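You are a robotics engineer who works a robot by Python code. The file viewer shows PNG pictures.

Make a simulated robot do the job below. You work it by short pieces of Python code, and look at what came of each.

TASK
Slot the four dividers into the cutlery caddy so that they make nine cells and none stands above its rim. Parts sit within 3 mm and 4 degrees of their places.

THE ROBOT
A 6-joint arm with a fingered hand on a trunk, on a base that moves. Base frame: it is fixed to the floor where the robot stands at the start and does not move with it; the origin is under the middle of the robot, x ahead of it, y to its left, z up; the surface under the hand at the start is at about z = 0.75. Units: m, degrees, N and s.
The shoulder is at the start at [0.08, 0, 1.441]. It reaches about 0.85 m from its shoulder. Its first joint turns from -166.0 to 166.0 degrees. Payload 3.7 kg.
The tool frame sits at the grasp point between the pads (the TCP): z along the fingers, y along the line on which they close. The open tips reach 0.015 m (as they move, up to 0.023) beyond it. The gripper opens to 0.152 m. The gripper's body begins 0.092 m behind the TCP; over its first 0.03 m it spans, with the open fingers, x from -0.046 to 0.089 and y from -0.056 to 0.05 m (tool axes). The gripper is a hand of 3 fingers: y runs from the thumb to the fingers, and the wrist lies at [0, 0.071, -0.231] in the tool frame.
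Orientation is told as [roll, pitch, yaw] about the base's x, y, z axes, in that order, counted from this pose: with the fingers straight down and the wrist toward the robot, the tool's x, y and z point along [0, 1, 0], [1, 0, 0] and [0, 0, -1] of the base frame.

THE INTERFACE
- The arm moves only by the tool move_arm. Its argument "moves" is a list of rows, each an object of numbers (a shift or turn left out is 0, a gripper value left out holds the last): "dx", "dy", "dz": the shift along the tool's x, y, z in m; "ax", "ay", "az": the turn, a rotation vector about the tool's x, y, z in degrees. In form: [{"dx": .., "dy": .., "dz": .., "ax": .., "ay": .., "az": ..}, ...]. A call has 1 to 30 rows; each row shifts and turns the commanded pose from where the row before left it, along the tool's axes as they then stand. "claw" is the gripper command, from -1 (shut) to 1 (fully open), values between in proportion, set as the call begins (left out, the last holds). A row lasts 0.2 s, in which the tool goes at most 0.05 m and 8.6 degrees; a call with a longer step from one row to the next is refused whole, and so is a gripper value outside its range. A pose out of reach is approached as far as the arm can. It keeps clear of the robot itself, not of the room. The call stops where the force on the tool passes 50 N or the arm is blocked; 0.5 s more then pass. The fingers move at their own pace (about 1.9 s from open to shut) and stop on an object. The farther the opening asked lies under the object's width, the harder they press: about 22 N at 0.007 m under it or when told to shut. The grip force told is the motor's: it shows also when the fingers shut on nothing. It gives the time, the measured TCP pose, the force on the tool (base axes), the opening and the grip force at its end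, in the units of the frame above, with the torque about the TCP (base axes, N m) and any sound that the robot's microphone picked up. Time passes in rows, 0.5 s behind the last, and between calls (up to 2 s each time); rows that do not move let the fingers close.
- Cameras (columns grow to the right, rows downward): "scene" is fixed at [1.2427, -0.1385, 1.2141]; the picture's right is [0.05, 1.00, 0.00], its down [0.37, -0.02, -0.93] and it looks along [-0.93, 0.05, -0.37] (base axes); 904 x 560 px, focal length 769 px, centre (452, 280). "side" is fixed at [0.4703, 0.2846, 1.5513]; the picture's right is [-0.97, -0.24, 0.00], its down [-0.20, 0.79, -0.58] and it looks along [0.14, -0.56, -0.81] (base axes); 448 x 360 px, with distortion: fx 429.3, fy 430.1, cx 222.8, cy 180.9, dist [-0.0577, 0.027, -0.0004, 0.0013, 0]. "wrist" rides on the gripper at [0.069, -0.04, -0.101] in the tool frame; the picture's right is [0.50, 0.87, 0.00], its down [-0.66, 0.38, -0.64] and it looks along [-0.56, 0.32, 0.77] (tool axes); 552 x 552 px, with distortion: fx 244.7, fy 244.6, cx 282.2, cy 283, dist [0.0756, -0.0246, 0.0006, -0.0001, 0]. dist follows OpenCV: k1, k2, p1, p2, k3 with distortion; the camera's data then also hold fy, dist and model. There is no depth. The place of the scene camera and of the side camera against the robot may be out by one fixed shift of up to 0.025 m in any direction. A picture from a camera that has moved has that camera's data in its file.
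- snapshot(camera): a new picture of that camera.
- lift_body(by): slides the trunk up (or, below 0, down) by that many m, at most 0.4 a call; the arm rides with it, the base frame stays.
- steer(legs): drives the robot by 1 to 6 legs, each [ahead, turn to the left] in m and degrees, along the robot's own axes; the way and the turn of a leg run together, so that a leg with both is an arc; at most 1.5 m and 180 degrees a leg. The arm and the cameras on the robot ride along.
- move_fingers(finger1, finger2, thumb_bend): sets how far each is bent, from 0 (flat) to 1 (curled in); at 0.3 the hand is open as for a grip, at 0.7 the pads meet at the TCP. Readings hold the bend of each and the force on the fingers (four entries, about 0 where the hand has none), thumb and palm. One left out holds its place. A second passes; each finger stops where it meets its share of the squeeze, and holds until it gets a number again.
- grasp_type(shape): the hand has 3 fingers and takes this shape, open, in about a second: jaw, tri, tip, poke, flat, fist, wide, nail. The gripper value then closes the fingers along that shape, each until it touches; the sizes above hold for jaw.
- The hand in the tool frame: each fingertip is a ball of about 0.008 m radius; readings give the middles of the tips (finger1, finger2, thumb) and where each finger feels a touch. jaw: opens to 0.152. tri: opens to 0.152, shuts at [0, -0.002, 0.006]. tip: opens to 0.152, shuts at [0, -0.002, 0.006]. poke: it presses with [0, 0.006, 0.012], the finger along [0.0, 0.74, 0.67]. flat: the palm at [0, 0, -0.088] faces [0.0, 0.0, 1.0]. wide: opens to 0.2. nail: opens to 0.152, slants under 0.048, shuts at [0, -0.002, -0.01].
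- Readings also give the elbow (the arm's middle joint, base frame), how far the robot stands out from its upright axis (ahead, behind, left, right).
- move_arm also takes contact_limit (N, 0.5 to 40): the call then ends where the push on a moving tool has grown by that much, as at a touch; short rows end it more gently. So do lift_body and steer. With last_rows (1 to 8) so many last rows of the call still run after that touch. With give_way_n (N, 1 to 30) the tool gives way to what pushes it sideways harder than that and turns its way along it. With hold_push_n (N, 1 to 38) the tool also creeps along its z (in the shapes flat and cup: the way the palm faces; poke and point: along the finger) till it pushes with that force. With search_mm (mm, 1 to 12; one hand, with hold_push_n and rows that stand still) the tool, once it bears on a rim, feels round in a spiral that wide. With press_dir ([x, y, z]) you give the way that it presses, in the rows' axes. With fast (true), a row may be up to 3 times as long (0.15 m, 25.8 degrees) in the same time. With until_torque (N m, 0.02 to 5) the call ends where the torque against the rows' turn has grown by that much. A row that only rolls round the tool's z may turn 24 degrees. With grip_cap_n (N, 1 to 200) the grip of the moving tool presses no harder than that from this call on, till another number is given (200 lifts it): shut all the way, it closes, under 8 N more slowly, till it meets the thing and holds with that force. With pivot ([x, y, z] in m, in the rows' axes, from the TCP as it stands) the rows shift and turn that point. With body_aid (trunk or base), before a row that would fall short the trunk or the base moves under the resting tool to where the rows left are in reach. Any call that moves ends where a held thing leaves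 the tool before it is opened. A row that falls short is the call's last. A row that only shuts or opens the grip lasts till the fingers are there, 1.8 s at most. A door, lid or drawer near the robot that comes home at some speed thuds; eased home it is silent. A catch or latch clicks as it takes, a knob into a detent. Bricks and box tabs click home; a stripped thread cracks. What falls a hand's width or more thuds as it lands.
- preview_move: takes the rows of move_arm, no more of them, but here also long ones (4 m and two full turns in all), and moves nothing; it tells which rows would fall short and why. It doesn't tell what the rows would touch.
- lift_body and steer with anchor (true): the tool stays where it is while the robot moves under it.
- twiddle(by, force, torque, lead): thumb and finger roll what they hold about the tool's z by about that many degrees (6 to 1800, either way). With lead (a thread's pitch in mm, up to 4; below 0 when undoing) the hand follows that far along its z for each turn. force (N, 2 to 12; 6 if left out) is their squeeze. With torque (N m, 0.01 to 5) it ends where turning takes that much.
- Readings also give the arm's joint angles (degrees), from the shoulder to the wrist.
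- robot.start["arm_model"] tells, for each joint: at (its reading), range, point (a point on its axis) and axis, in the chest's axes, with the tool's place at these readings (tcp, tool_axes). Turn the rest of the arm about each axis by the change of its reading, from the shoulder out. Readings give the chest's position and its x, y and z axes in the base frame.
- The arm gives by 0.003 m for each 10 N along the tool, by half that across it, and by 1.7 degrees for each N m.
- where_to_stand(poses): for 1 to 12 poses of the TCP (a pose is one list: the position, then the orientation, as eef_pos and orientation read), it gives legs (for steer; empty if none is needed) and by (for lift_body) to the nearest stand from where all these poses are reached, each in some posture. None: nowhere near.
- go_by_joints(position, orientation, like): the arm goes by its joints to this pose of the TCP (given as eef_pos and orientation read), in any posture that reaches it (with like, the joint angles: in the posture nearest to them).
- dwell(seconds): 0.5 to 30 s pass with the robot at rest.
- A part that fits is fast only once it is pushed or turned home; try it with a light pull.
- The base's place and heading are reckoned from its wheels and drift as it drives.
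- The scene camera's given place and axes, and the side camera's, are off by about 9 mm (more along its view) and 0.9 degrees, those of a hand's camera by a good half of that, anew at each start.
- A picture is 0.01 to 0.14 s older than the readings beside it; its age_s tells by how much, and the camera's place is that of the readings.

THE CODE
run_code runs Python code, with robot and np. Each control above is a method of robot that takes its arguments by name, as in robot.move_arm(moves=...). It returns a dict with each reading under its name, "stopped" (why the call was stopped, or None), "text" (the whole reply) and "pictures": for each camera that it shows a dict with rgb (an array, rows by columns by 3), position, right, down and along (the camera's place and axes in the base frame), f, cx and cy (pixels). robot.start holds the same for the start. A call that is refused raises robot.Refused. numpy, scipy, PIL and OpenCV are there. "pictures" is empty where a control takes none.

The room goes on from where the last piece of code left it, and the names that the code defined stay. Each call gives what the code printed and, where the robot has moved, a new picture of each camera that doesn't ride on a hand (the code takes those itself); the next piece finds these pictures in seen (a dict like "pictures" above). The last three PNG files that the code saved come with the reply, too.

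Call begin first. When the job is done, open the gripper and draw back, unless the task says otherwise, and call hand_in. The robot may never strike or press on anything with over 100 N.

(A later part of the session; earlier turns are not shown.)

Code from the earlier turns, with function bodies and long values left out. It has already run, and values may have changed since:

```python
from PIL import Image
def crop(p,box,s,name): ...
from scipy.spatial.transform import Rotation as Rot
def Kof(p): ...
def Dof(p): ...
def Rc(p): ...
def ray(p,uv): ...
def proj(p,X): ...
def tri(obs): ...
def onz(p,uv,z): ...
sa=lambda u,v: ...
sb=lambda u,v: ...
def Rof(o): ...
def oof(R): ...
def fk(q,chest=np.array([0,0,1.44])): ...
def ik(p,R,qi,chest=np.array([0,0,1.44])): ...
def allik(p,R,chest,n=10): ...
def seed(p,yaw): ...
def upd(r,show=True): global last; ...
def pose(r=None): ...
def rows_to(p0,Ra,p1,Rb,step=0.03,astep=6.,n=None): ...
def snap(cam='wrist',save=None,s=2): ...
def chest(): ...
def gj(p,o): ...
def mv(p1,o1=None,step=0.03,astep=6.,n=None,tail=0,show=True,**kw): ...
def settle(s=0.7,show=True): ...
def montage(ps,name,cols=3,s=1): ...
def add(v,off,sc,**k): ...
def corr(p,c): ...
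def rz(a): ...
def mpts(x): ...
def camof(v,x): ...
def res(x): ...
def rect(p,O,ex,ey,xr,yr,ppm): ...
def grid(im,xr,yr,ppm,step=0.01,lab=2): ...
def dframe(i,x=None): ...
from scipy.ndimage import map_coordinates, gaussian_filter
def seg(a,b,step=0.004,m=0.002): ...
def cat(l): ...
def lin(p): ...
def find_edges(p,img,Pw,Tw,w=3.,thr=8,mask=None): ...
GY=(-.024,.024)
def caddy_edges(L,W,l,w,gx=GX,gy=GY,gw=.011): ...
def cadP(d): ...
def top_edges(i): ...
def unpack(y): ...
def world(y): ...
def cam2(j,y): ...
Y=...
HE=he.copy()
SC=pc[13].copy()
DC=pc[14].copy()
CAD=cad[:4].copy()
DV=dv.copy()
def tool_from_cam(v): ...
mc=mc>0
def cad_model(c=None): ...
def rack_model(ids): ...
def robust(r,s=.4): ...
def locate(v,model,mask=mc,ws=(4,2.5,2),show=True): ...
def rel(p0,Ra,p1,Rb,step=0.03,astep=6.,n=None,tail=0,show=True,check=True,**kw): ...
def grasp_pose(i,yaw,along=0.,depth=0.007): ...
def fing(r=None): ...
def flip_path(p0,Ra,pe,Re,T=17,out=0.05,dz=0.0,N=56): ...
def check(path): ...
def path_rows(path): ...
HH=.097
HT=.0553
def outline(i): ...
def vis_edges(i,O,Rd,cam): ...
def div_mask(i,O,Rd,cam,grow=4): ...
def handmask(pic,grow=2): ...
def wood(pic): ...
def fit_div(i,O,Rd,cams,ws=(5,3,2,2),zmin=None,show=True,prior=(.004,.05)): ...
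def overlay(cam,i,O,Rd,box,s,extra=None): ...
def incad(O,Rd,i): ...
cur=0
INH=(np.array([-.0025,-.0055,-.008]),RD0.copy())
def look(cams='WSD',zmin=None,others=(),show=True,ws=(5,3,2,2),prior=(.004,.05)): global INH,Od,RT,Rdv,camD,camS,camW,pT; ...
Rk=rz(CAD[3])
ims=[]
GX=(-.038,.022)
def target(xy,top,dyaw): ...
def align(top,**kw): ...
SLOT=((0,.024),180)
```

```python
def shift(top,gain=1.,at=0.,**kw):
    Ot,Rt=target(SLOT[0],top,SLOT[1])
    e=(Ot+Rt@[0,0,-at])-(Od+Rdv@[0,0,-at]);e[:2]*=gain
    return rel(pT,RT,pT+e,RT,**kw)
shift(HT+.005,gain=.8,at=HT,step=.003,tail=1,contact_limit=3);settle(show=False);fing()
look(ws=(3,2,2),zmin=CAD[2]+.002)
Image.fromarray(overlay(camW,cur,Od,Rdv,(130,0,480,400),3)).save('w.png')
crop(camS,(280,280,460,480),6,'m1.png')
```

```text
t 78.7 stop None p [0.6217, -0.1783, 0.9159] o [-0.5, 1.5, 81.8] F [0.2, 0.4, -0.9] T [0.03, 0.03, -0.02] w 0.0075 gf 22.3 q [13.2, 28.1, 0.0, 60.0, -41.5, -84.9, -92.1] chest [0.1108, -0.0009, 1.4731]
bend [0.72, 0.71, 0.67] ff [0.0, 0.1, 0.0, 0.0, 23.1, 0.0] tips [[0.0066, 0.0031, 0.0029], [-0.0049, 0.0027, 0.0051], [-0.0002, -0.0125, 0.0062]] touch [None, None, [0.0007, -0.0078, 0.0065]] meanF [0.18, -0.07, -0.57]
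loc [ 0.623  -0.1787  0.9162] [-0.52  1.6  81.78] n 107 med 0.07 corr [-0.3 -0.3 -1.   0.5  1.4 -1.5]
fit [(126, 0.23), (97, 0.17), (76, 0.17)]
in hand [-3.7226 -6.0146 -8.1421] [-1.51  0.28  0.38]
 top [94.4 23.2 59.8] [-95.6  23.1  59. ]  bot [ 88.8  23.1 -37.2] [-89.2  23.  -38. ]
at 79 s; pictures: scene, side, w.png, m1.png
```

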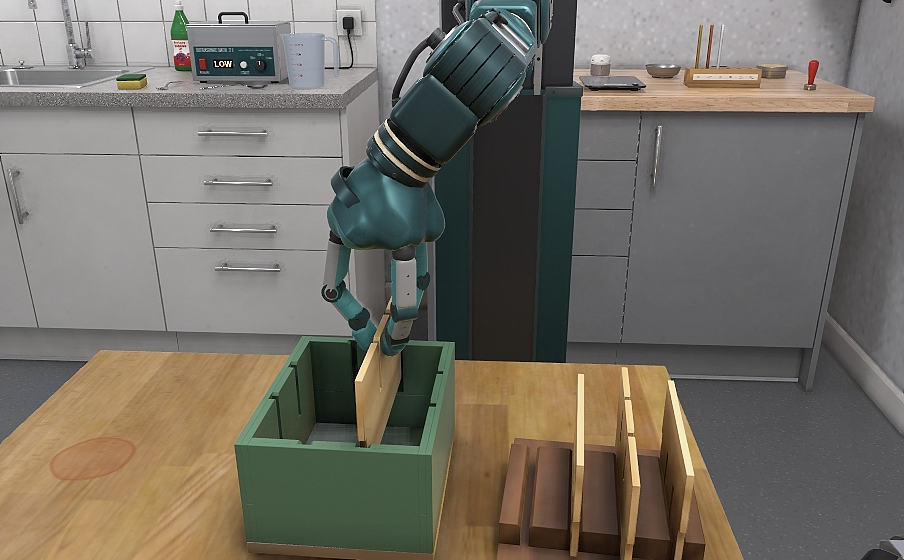

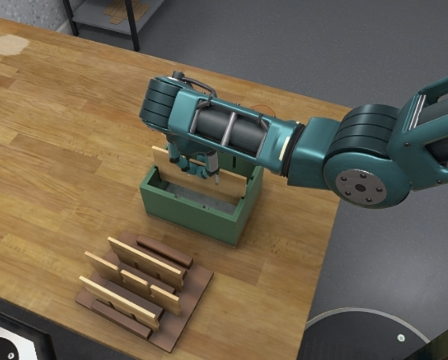

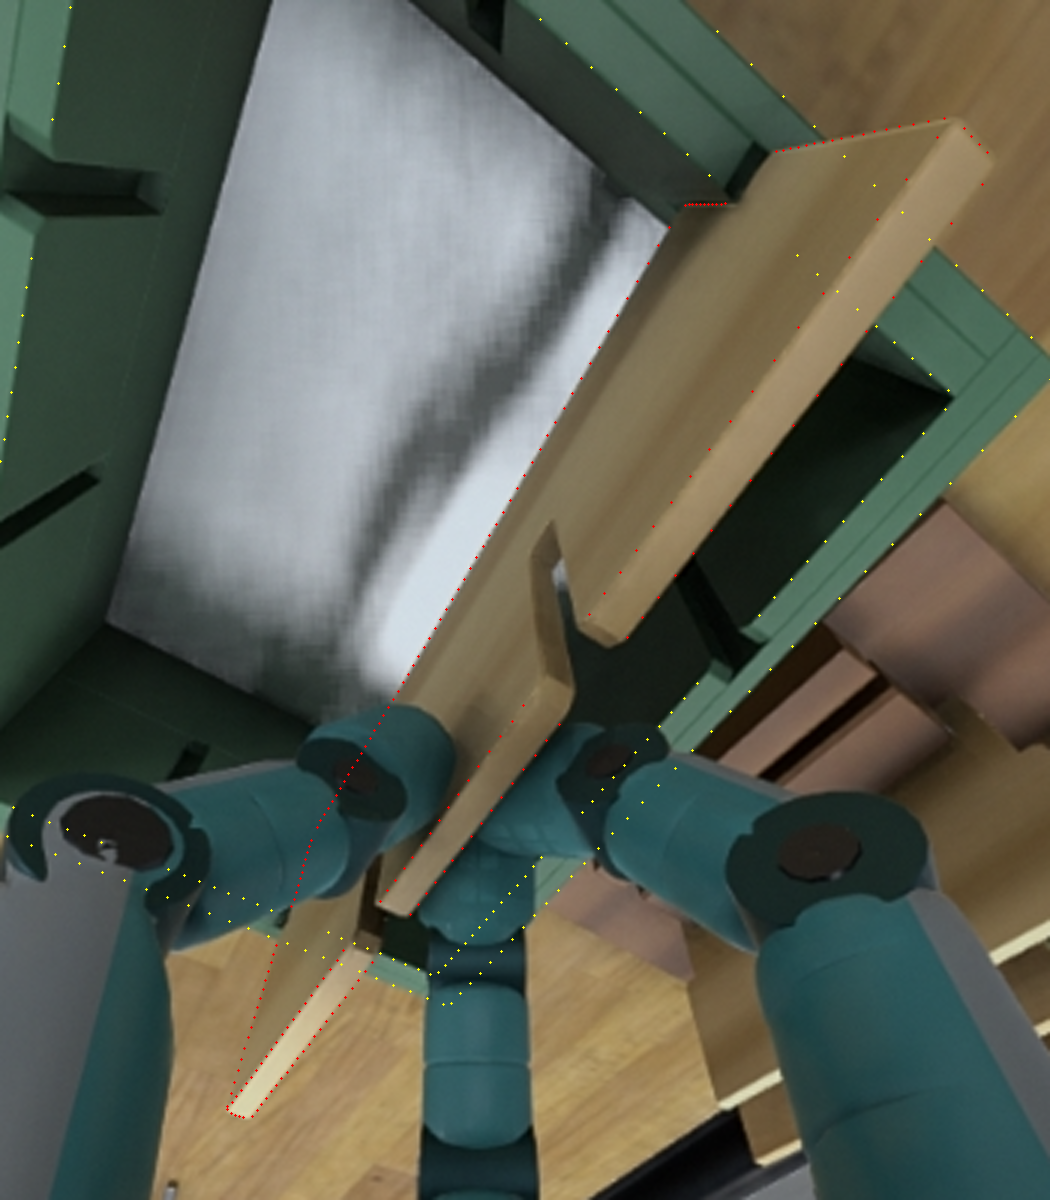

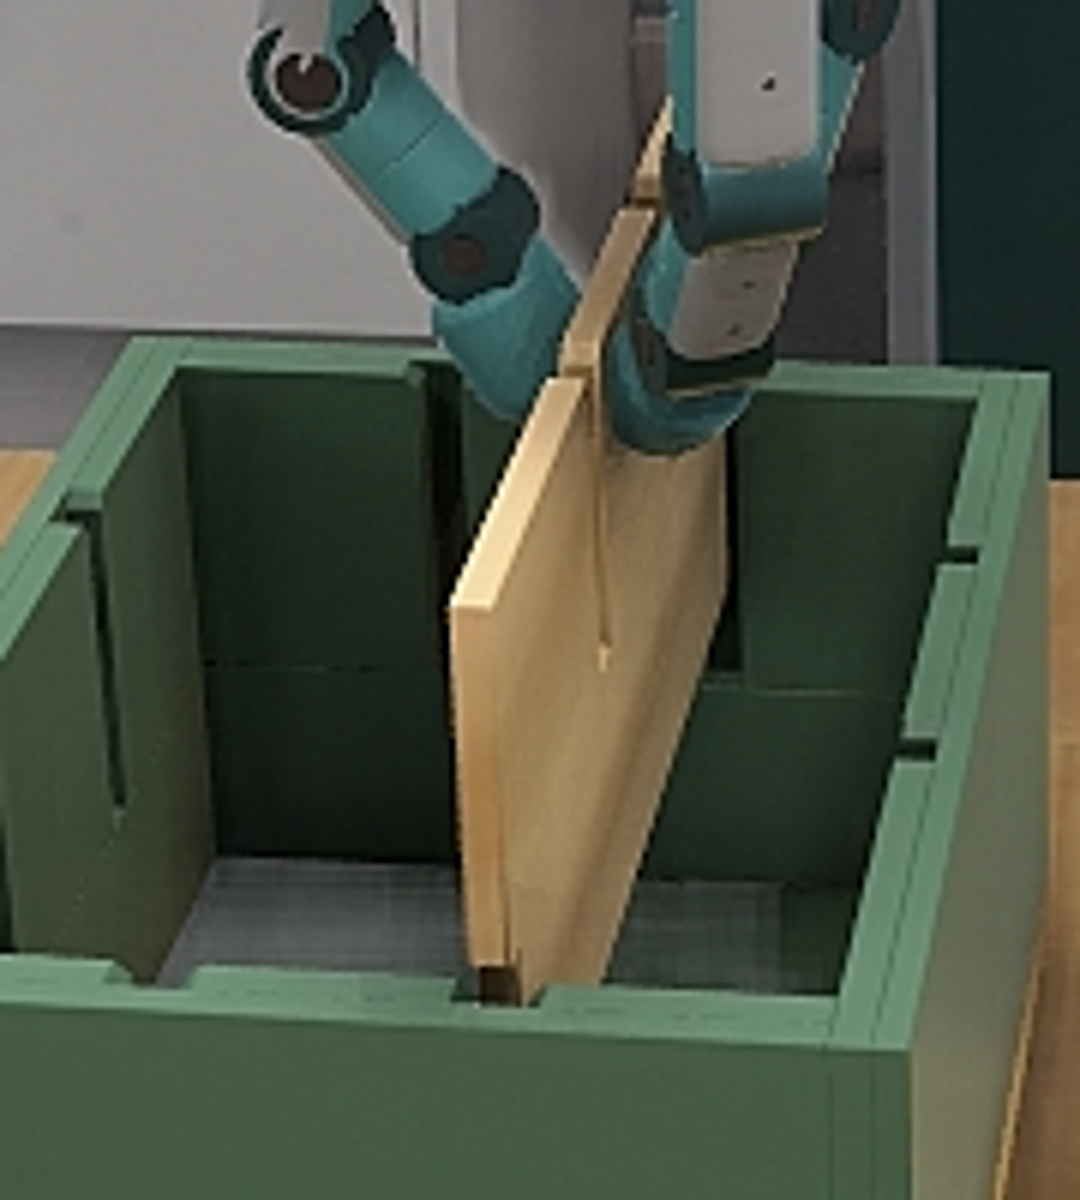

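```python
shift(HT-.014,gain=.6,at=HT,step=.002,tail=1,contact_limit=4);settle(show=False);fing()
look(ws=(3,2,2),zmin=CAD[2]+.002)
crop(camS,(280,280,460,480),6,'m1.png')
```

```text
t 82.1 stop None p [0.6231, -0.1781, 0.8986] o [-0.5, 1.5, 81.8] F [-0.6, 0.0, -0.9] T [0.02, 0.0, 0.04] w 0.0075 gf 21.8 q [13.2, 29.0, 0.0, 54.5, -41.9, -81.5, -89.0] chest [0.1108, -0.0008, 1.4731]
bend [0.72, 0.71, 0.67] ff [0.0, 0.0, 0.0, 0.0, 23.1, 0.1] tips [[0.0066, 0.0031, 0.0029], [-0.0049, 0.0027, 0.0051], [-0.0002, -0.0125, 0.0062]] touch [None, None, [-0.0004, -0.0086, 0.0059]] meanF [-0.38, 0.26, -0.66]
loc [ 0.6231 -0.1785  0.8983] [-0.55  1.57 81.8 ] n 119 med 0.09 corr [-0.4  0.1 -0.3  0.5  0.9  0.1]
fit [(118, 0.2), (91, 0.11), (66, 0.16)]
in hand [-3.77   -6.067  -8.1174] [-1.5   0.24  0.42]
 top [94.5 23.3 42. ] [-95.5  23.3  40.9]  bot [ 89.   23.2 -55.1] [-89.   23.2 -56.1]
at 83 s; pictures: scene, side, m1.png
```

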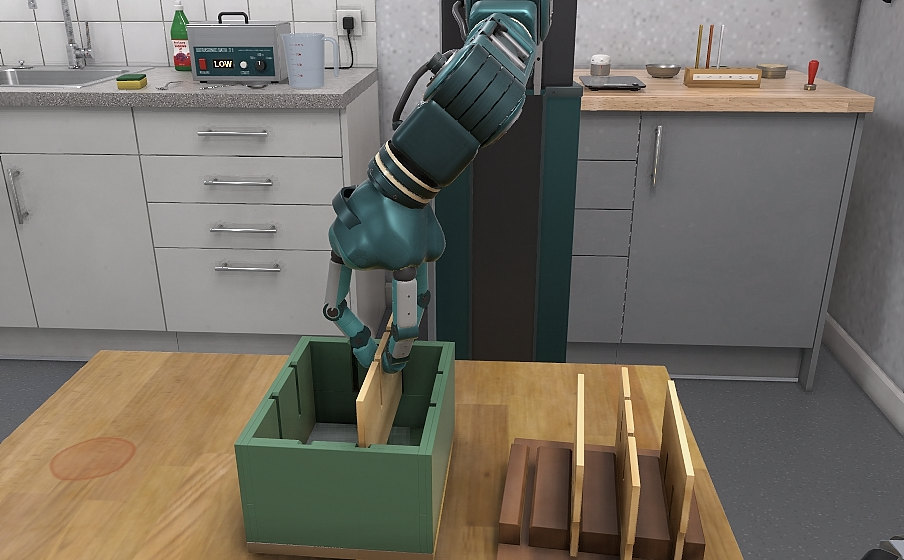

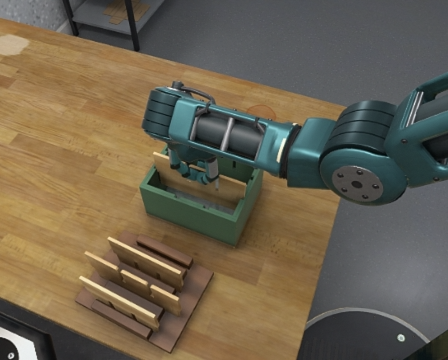

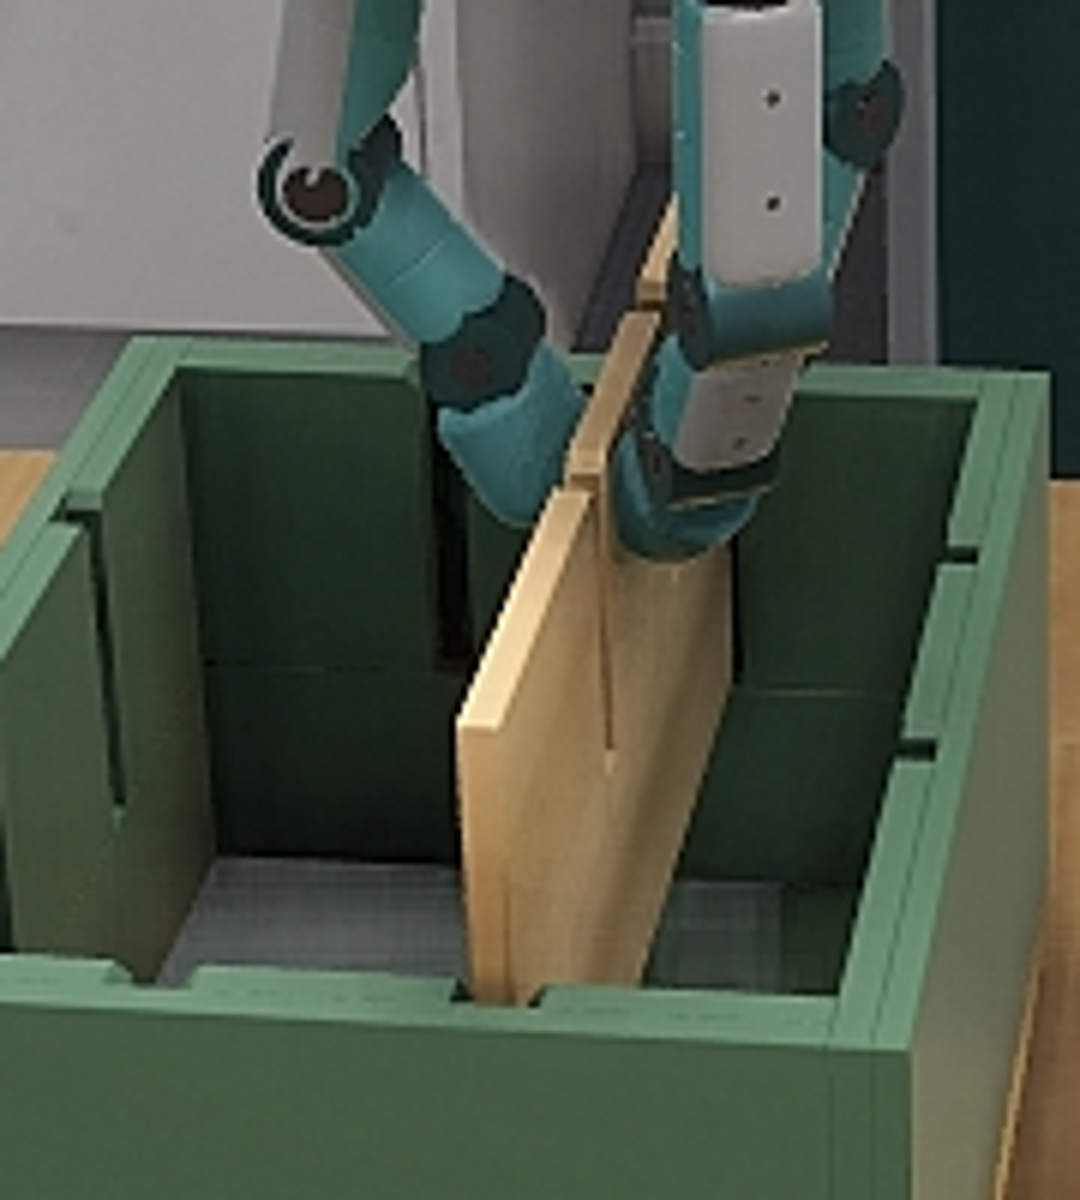

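```python
shift(-.0045,gain=.6,at=.02,step=.002,tail=1,contact_limit=4);settle(show=False);fing()
look(ws=(3,2,2),zmin=CAD[2]-.008)
crop(camS,(280,300,460,480),6,'m1.png');crop(camW,(0,0,552,552),2,'w.png')
```

```text
t 88.0 stop stopped in row 24: the force on the tool changed by as much as was asked; the commanded pose now lies on the row's line, as far along as the tool got p [0.6231, -0.178, 0.856] o [-0.5, 1.5, 81.8] F [0.1, 0.0, -0.1] T [-0.02, 0.0, 0.0] w 0.0076 gf 21.7 q [13.0, 34.4, 0.0, 34.4, -44.3, -70.8, -78.5] chest [0.1105, -0.0008, 1.4731]
bend [0.72, 0.71, 0.67] ff [0.1, 0.0, 0.0, 0.0, 23.6, 0.0] tips [[0.0066, 0.0031, 0.0029], [-0.0049, 0.0027, 0.0051], [-0.0002, -0.0125, 0.0062]] touch [None, None, [0.0003, -0.0079, 0.0063]] meanF [-0.35, -0.12, -0.16]
loc [ 0.6241 -0.1777  0.8554] [-0.51  1.55 81.8 ] n 121 med 0.09 corr [-0.2  0.5  0.8 -0.4  0.8 -0.9]
fit [(105, 0.09), (67, 0.09), (44, 0.12)]
in hand [-3.4353 -6.0367 -8.1623] [0.55 0.43 0.51]
 top [95.1 24.1 -1.3] [-94.9  24.4  -1.6]  bot [ 89.2  20.6 -98.2] [-88.8  20.8 -98.5]
at 89 s; pictures: scene, side, m1.png, w.png
```

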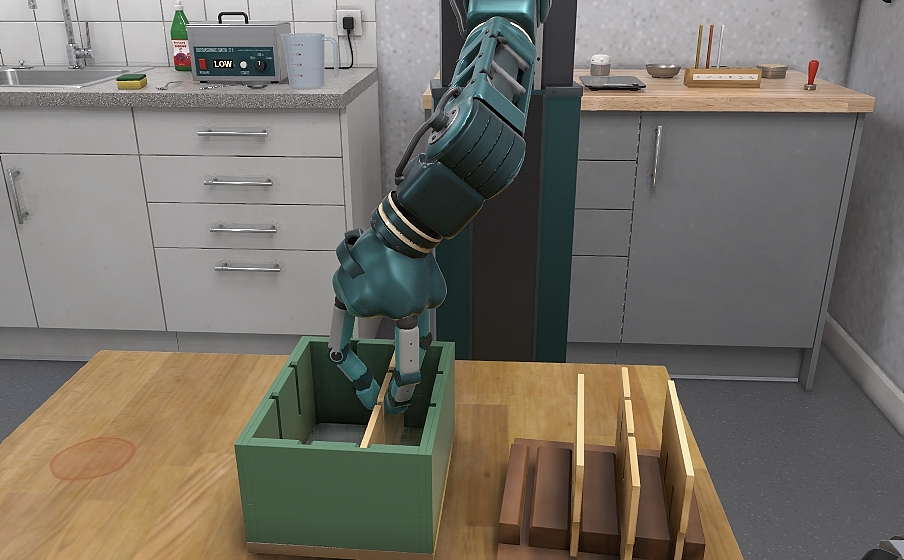

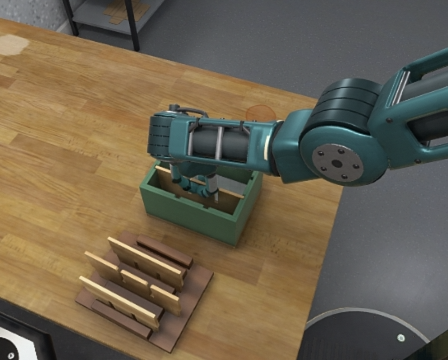

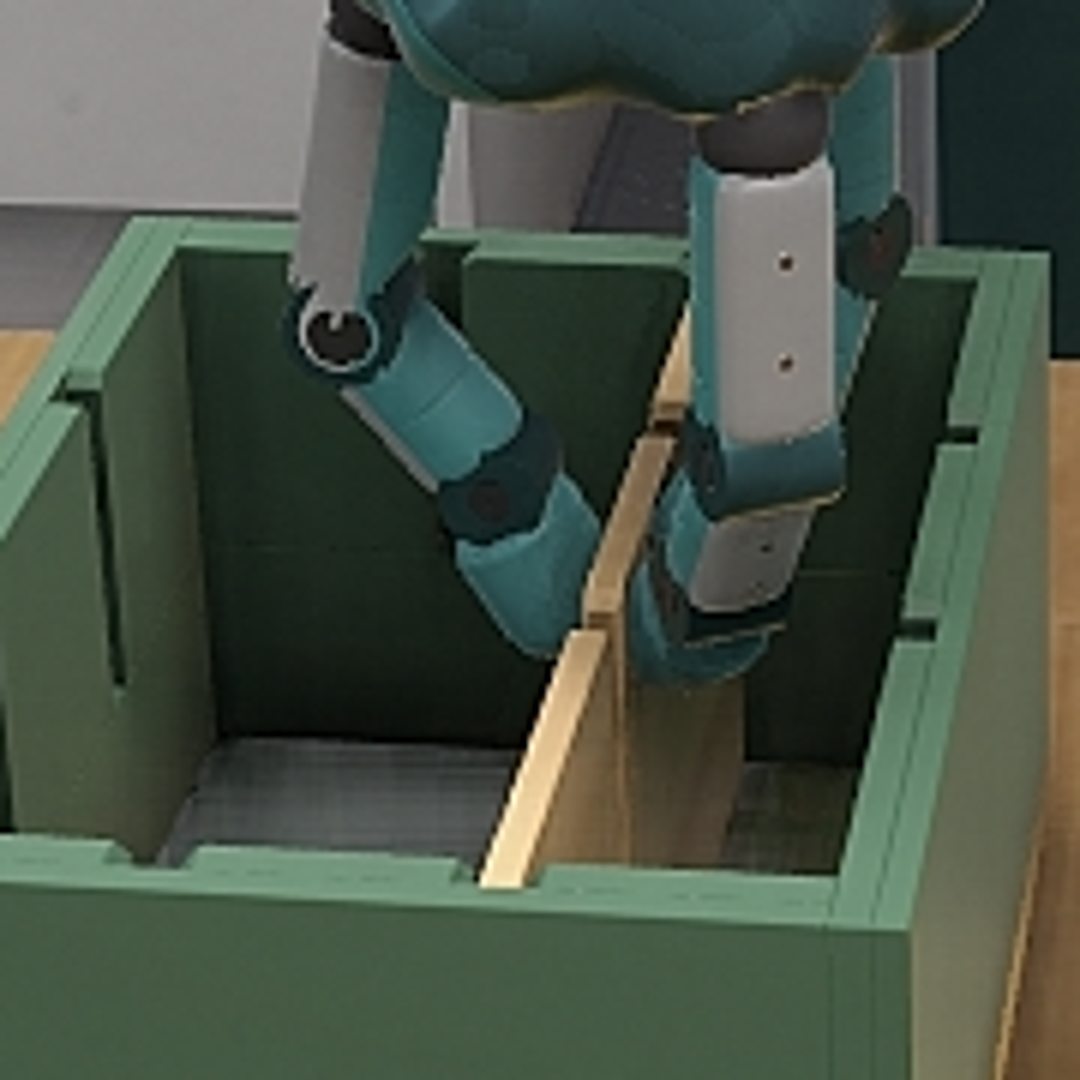

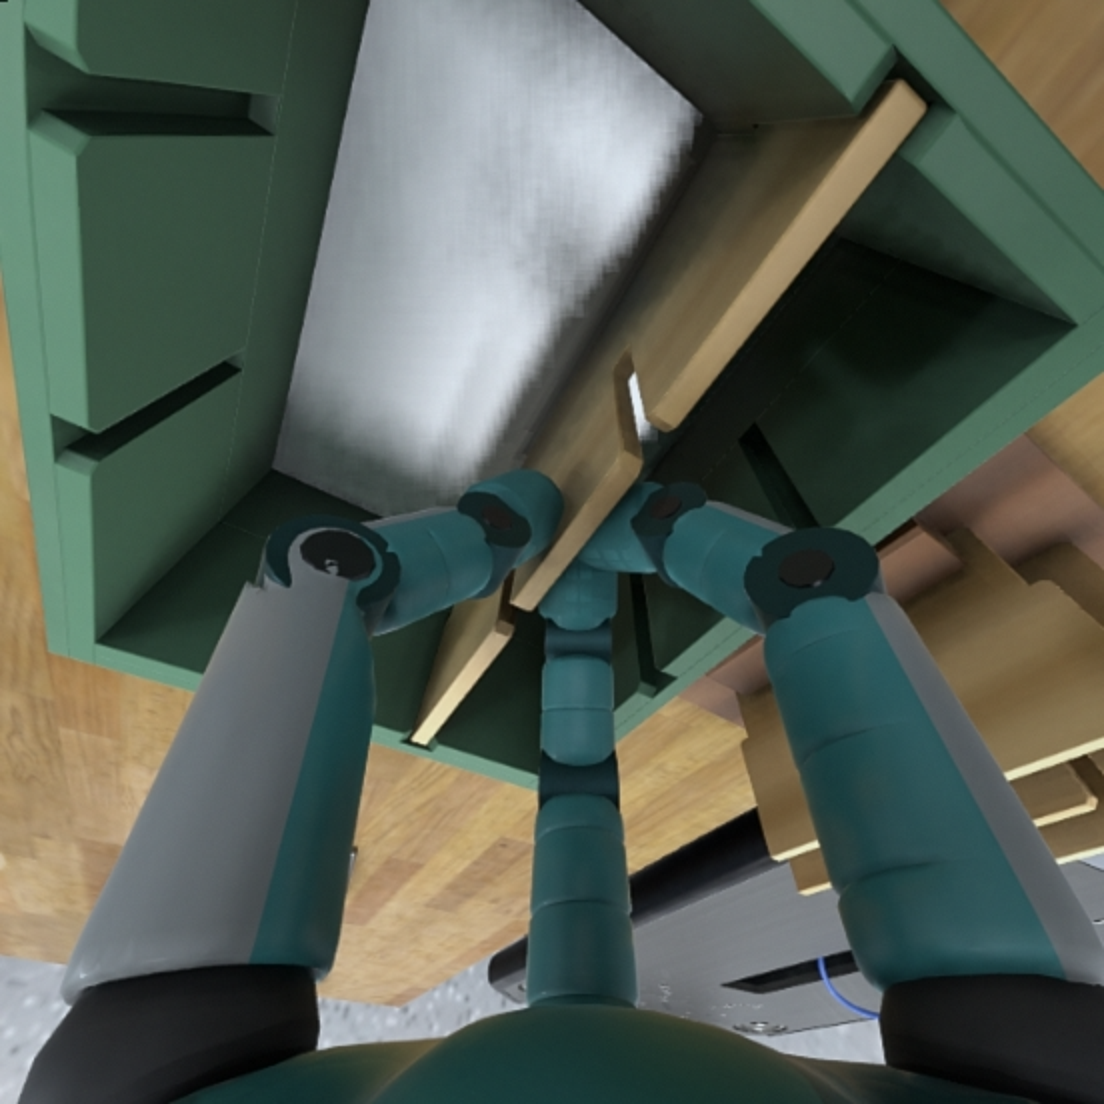

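```python
upd(robot.move_arm(moves=[dict(dx=0.)]*4,claw=-0.69));settle(show=False);fing()
p,R=pose();mv(p+[0,0,.03],step=.005,contact_limit=4);mv(p+[0,0,.08],step=.02);settle(show=False)
def placed(i,xy,dyaw,top=-.002):
    return (i,)+target(xy,top,dyaw)
PL=[placed(0,(0,.024),180)]
def inspect(mask=mc,zmin=-.008):
    global camW,camS,camD,pT,RT
    v=snap();lin(v);c0=corr(v,HE)
    pT,RT,camW=locate(v,cad_model(),mask=mask)
    camS=corr(snap('scene'),SC);camD=corr(snap('side'),DC)
    for (i,O,Rd) in PL:
        O2,R2=fit_div(i,O,Rd,[(camW,mask),(camS,handmask(camS)|~wood(camS)),(camD,handmask(camD,1)|~wood(camD))],ws=(3,2,2),zmin=CAD[2]+zmin-.0005,prior=(.004,.005));incad(O2,R2,i)
inspect();crop(camW,(0,0,552,552),2,'w.png')
```

```text
t 90.5 stop None p [0.6231, -0.178, 0.8559] o [-0.6, 1.5, 81.8] F [0.1, -0.9, 0.2] T [0.0, -0.02, 0.01] w 0.0233 gf 0.1 q [13.0, 34.4, 0.0, 34.3, -44.4, -70.8, -78.5] chest [0.1106, -0.0008, 1.4731]
bend [0.64, 0.64, 0.64] ff [0.1, 0.0, 0.0, 0.0, 0.1, 0.1] tips [[0.0172, 0.0087, 0.0054], [-0.0164, 0.0103, 0.0064], [-0.0005, -0.0202, 0.0059]] touch None meanF [-0.11, 0.12, 0.19]
t 93.0 stop None p [0.6233, -0.1773, 0.8858] o [-0.6, 1.5, 81.8] F [-0.1, 0.2, -0.4] T [0.0, 0.0, 0.0] w 0.0233 gf 0.1 q [12.9, 30.1, 0.0, 49.7, -42.3, -78.8, -86.2] chest [0.1106, -0.0008, 1.4731]
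t 94.0 stop None p [0.6231, -0.178, 0.9355] o [-0.6, 1.5, 81.7] F [-0.3, 0.0, 0.5] T [0.04, 0.03, -0.03] w 0.0233 gf 0.1 q [13.1, 27.6, 0.0, 65.0, -41.3, -88.3, -94.9] chest [0.1106, -0.0009, 1.4731]
loc [ 0.6237 -0.1783  0.9349] [-0.5   1.6  81.78] n 116 med 0.06 corr [-0.2  0.9 -0.5 -0.3  0.7 -0.8]
fit [(66, 0.2), (117, 0.1), (63, 0.09)]
 top [95.3 24.2 -1. ] [-94.7  24.2  -1.4]  bot [ 89.5  24.2 -98. ] [-88.5  24.2 -98.4]
at 95 s; pictures: scene, side, w.png
```

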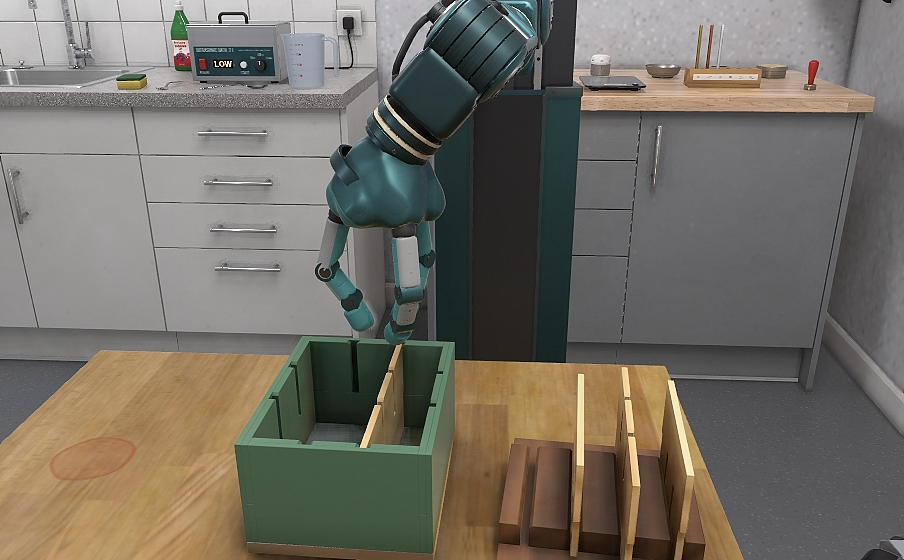

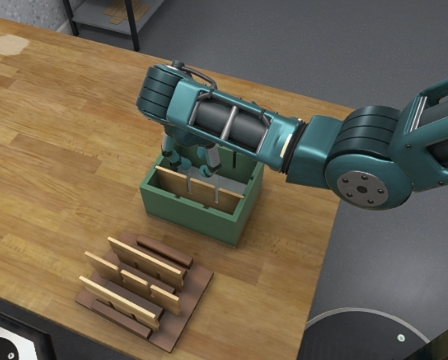

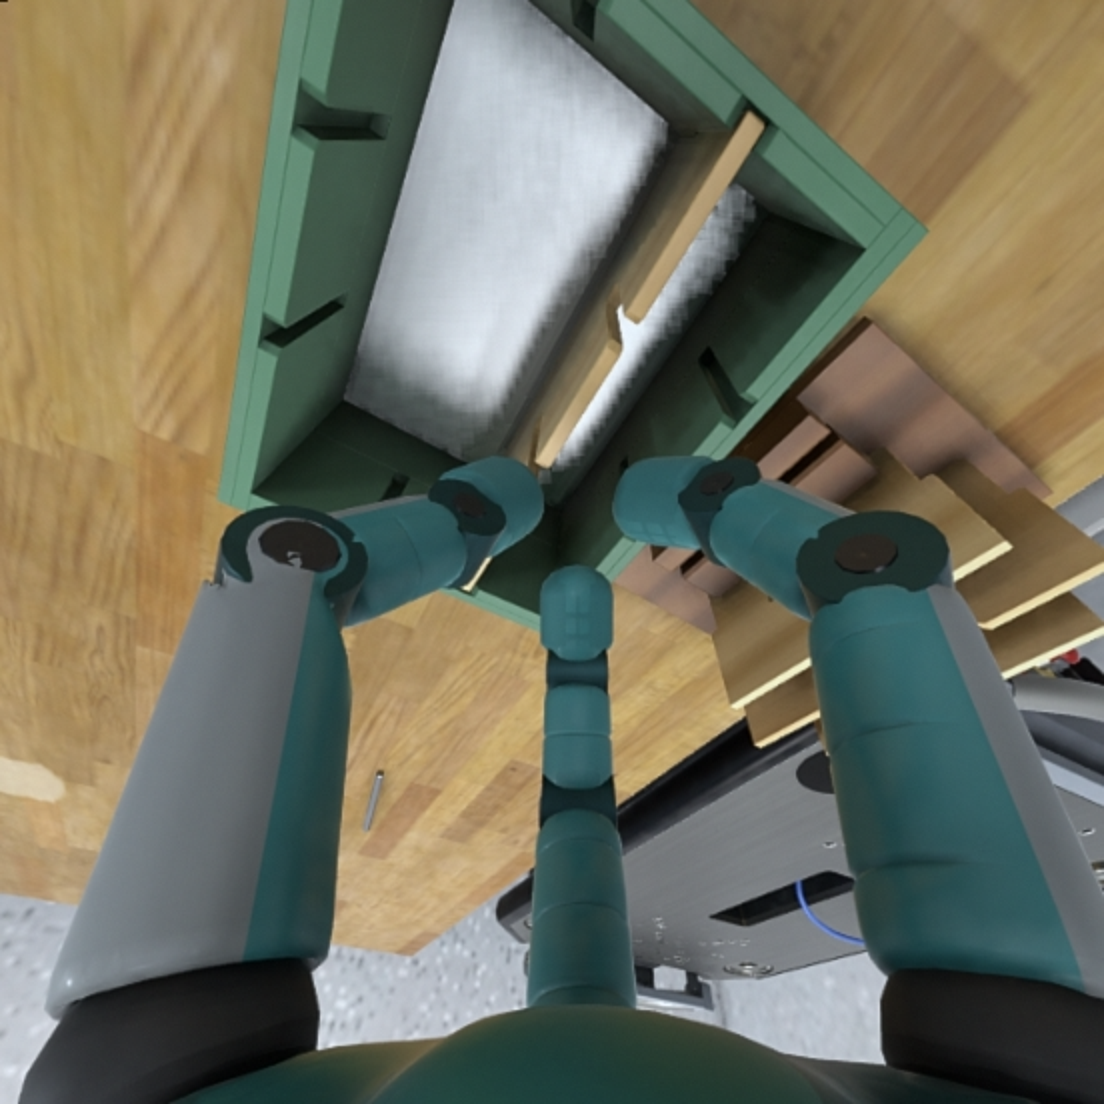

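```python
def grasp_pose(i,yaw,along=0.,depth=0.007):
    R=Rof([0,0,yaw]);c=DV[i,:3]+rz(DV[i,3])@[along,0,0]
    return c+R@[0,0.0056,depth],R
gp,gR=grasp_pose(2,DV[2,3]+90,along=-.004);print(gp)
for ch,dz in ((1.473,.11),(1.473,.09),(1.473,.13),(1.40,.03),(1.38,.03),(1.36,0),(1.34,0)):
    q,e=ik(gp+[0,0,dz],gR,seed(gp,78),np.array([.111,-.001,ch]));print(ch,dz,np.round(q,1),round(e,1))
```

```text
[0.6842 0.0368 0.8548]
1.473 0.11 [ -11.8   43.8    0.    41.8  -36.8 -101.7  -68.2] 0.0
1.473 0.09 [-11.9  46.    0.   32.7 -36.1 -96.2 -64.1] 0.0
1.473 0.13 [ -11.8   42.7    0.    48.2  -37.6 -106.   -71.6] 0.0
1.4 0.03 [ -11.8   44.3    0.    39.   -36.5 -100.   -66.9] 0.0
1.38 0.03 [ -11.8   43.     0.    46.2  -37.3 -104.6  -70.5] 0.0
1.36 0 [ -11.8   43.5    0.    42.9  -36.9 -102.4  -68.8] 0.0
1.34 0 [ -11.8   42.6    0.    49.1  -37.7 -106.6  -72.1] 0.0
at 95 s; pictures: none, as the robot has not moved
```

```python
mv([0.63,-0.15,0.965],[0,0,80]);mv(gp+[0,0,.11],oof(gR))
upd(robot.lift_body(by=-0.08,contact_limit=3));settle(show=False)
def centre(ids,tgt,gR,tol=.0007,n=4):
    for k in range(n+1):
        v=snap();p,R,cam=locate(v,cat([cad_model(),rack_model(ids)]));e=R.T@(p-tgt);a=np.degrees(Rot.from_matrix(gR.T@R).as_rotvec());print('err tool',np.round(e*1000,1),np.round(a,2))
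        if (abs(e[1])<tol and abs(e[0])<.0015 and np.abs(a).max()<.45) or k==n: break
        rel(p,R,p+(tgt-p)*.7,R if np.abs(a).max()<.45 else R@Rot.from_rotvec(-np.radians(a)*.7).as_matrix(),tail=1,show=False);settle(show=False)
    return p,R,v
p,R,v=centre([1,2,3],gp+[0,0,.03],gR);crop(v,(0,0,552,552),2,'w.png')
```

```text
t 95.6 stop None p [0.6297, -0.1501, 0.9652] o [-0.1, 0.2, 80.1] F [-0.9, -0.3, -0.2] T [-0.01, -0.05, -0.03] w 0.0233 gf 0.1 q [10.1, 28.6, 0.0, 70.1, -40.5, -96.7, -95.6] chest [0.1107, -0.0006, 1.4731]
t 97.5 stop None p [0.6841, 0.0372, 0.9664] o [-0.1, -0.1, 77.5] F [-0.7, 0.2, 0.1] T [0.0, -0.02, -0.01] w 0.0233 gf 0.0 q [-11.8, 43.7, 0.0, 42.1, -36.8, -102.0, -68.3] chest [0.1105, -0.0009, 1.4731]
t 103.0 stop None p [0.6846, 0.0374, 0.8845] o [0.0, -0.1, 77.5] F [-0.4, 0.0, -0.3] T [0.02, 0.0, 0.01] w 0.0233 gf 0.1 q [-11.7, 43.8, 0.0, 41.5, -36.7, -101.7, -68.1] chest [0.1117, -0.001, 1.3943]
code15:26: RuntimeWarning: invalid value encountered in cast
  ok&=~mask[np.clip(u[:,1].astype(int),0,H-1),np.clip(u[:,0].astype(int),0,W-1)]
loc [0.6847 0.038  0.8856] [ 0.12 -0.04 77.56] n 74 med 0.18 corr [ 0.3  0.8  1.2 -0.6 -0.3  0.1]
err tool [-0.2  1.3 -0.8] [-0.04  0.12  0.11]
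loc [0.6847 0.0371 0.8846] [ 0.08  0.08 77.55] n 76 med 0.21 corr [ 0.4 -0.6  0.3  0.7  0.1  0.2]
err tool [-0.4  0.4  0.3] [0.08 0.08 0.11]
at 105 s; pictures: scene, side, w.png
```

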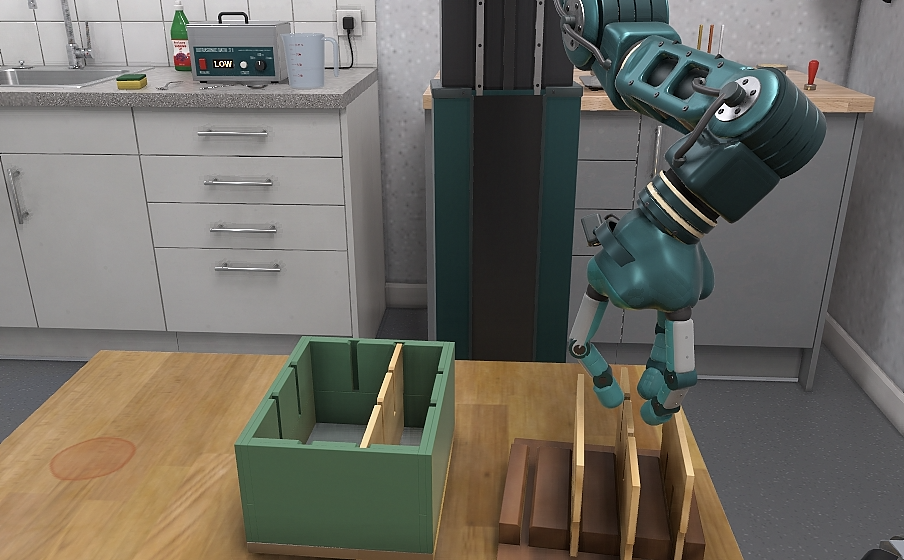

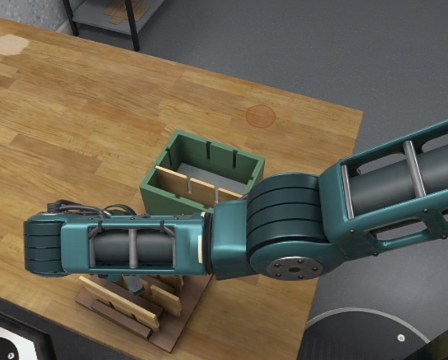

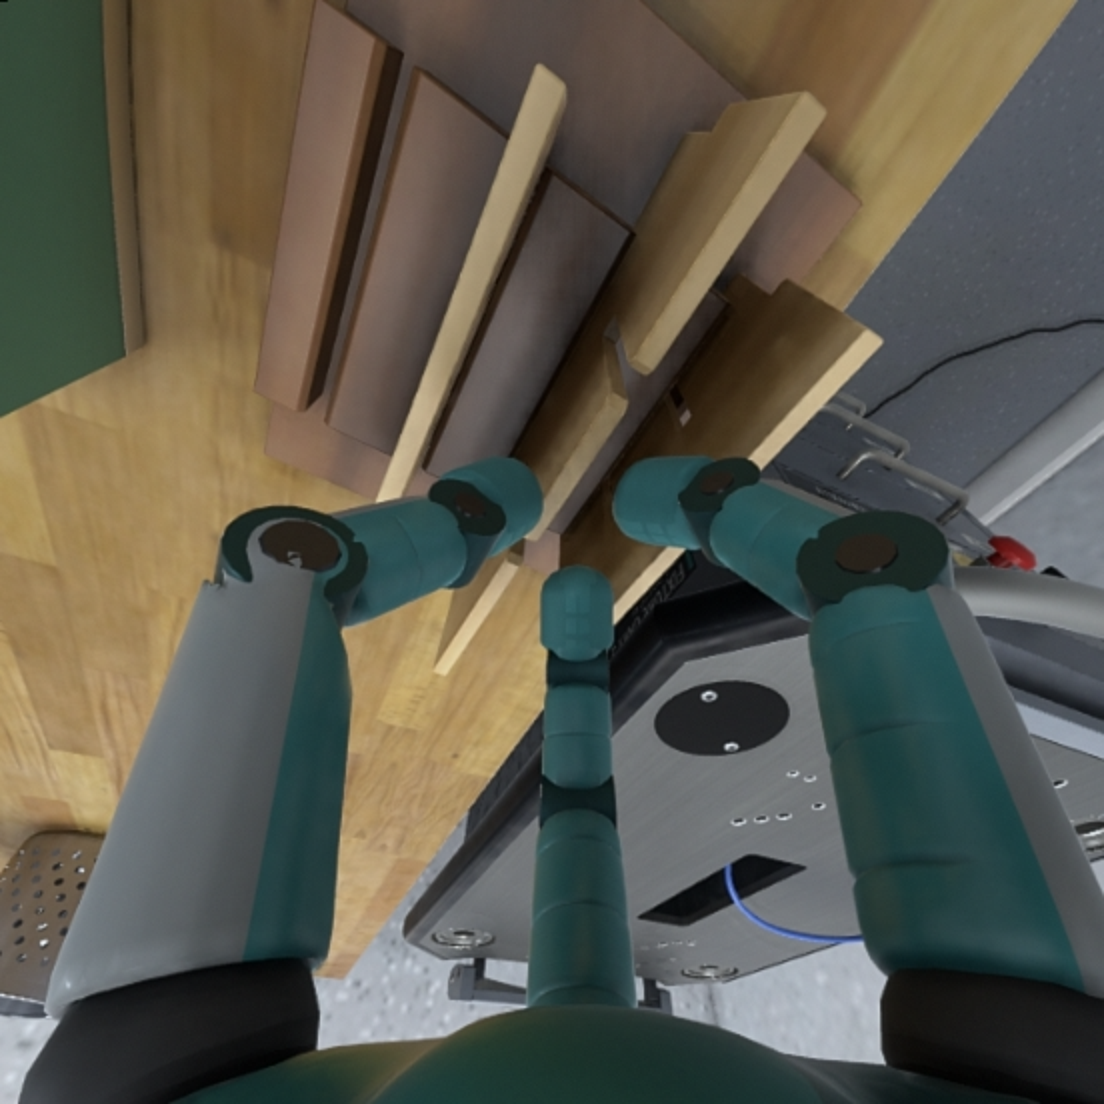

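```python
import warnings;warnings.filterwarnings('ignore')
r=upd(robot.lift_body(by=float(gp[2]-p[2]),contact_limit=3));ok=r['stopped'] is None;settle(show=False);fing()
v=snap();p,R,cam=locate(v,cat([cad_model(),rack_model([1,2,3])]));e=R.T@(p-gp);print(e*1000)
if ok and abs(e[1])<.0013:
    upd(robot.move_arm(moves=[dict(dx=0.)]*4,claw=-1));settle();fing()
v=snap(save='w.png');sc=snap('scene');crop(sc,(520,300,770,520),5,'m1.png')
```

```text
t 107.2 stop None p [0.6828, 0.0358, 0.8548] o [0.0, -0.1, 77.5] F [0.1, -0.8, -0.1] T [0.01, 0.01, 0.01] w 0.0233 gf 0.1 q [-11.6, 43.6, 0.0, 41.9, -36.8, -101.7, -68.3] chest [0.1112, -0.0005, 1.3642]
bend [0.64, 0.64, 0.64] ff [0.0, 0.0, 0.1, 0.1, 0.1, 0.1] tips [[0.0172, 0.0087, 0.0054], [-0.0164, 0.0103, 0.0064], [-0.0005, -0.0202, 0.0059]] touch None meanF [-0.18, 0.1, -0.11]
loc [0.6842 0.0366 0.8554] [ 0.08  0.09 77.53] n 78 med 0.2 corr [ 0.8  0.1 -0.   0.9  0.7 -0.3]
[-0.0282 -0.2664 -0.5752]
t 109.6 stop None p [0.6825, 0.0362, 0.8535] o [0.0, -0.1, 77.6] F [-1.2, 0.1, -0.1] T [-0.02, 0.03, -0.02] w 0.0075 gf 22.7 q [-11.6, 43.6, 0.0, 41.7, -36.8, -101.5, -68.2] chest [0.1113, -0.0006, 1.3643]
t 110.3 stop None p [0.6826, 0.0363, 0.8537] o [0.0, -0.1, 77.6] F [0.5, -0.8, 0.1] T [-0.04, -0.01, 0.03] w 0.0075 gf 22.3 q [-11.6, 43.6, 0.0, 41.7, -36.8, -101.5, -68.2] chest [0.1113, -0.0006, 1.3643]
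bend [0.72, 0.71, 0.67] ff [0.0, 24.4, 0.1, 0.0, 22.8, 0.0] tips [[0.0061, 0.0034, 0.0031], [-0.0056, 0.0029, 0.0058], [-0.0004, -0.0131, 0.0052]] touch [None, [-0.0032, -0.0007, 0.0041], [0.0003, -0.0075, 0.0064]] meanF [-0.12, -0.12, 0.02]
at 110 s; pictures: scene, side, w.png, m1.png
```

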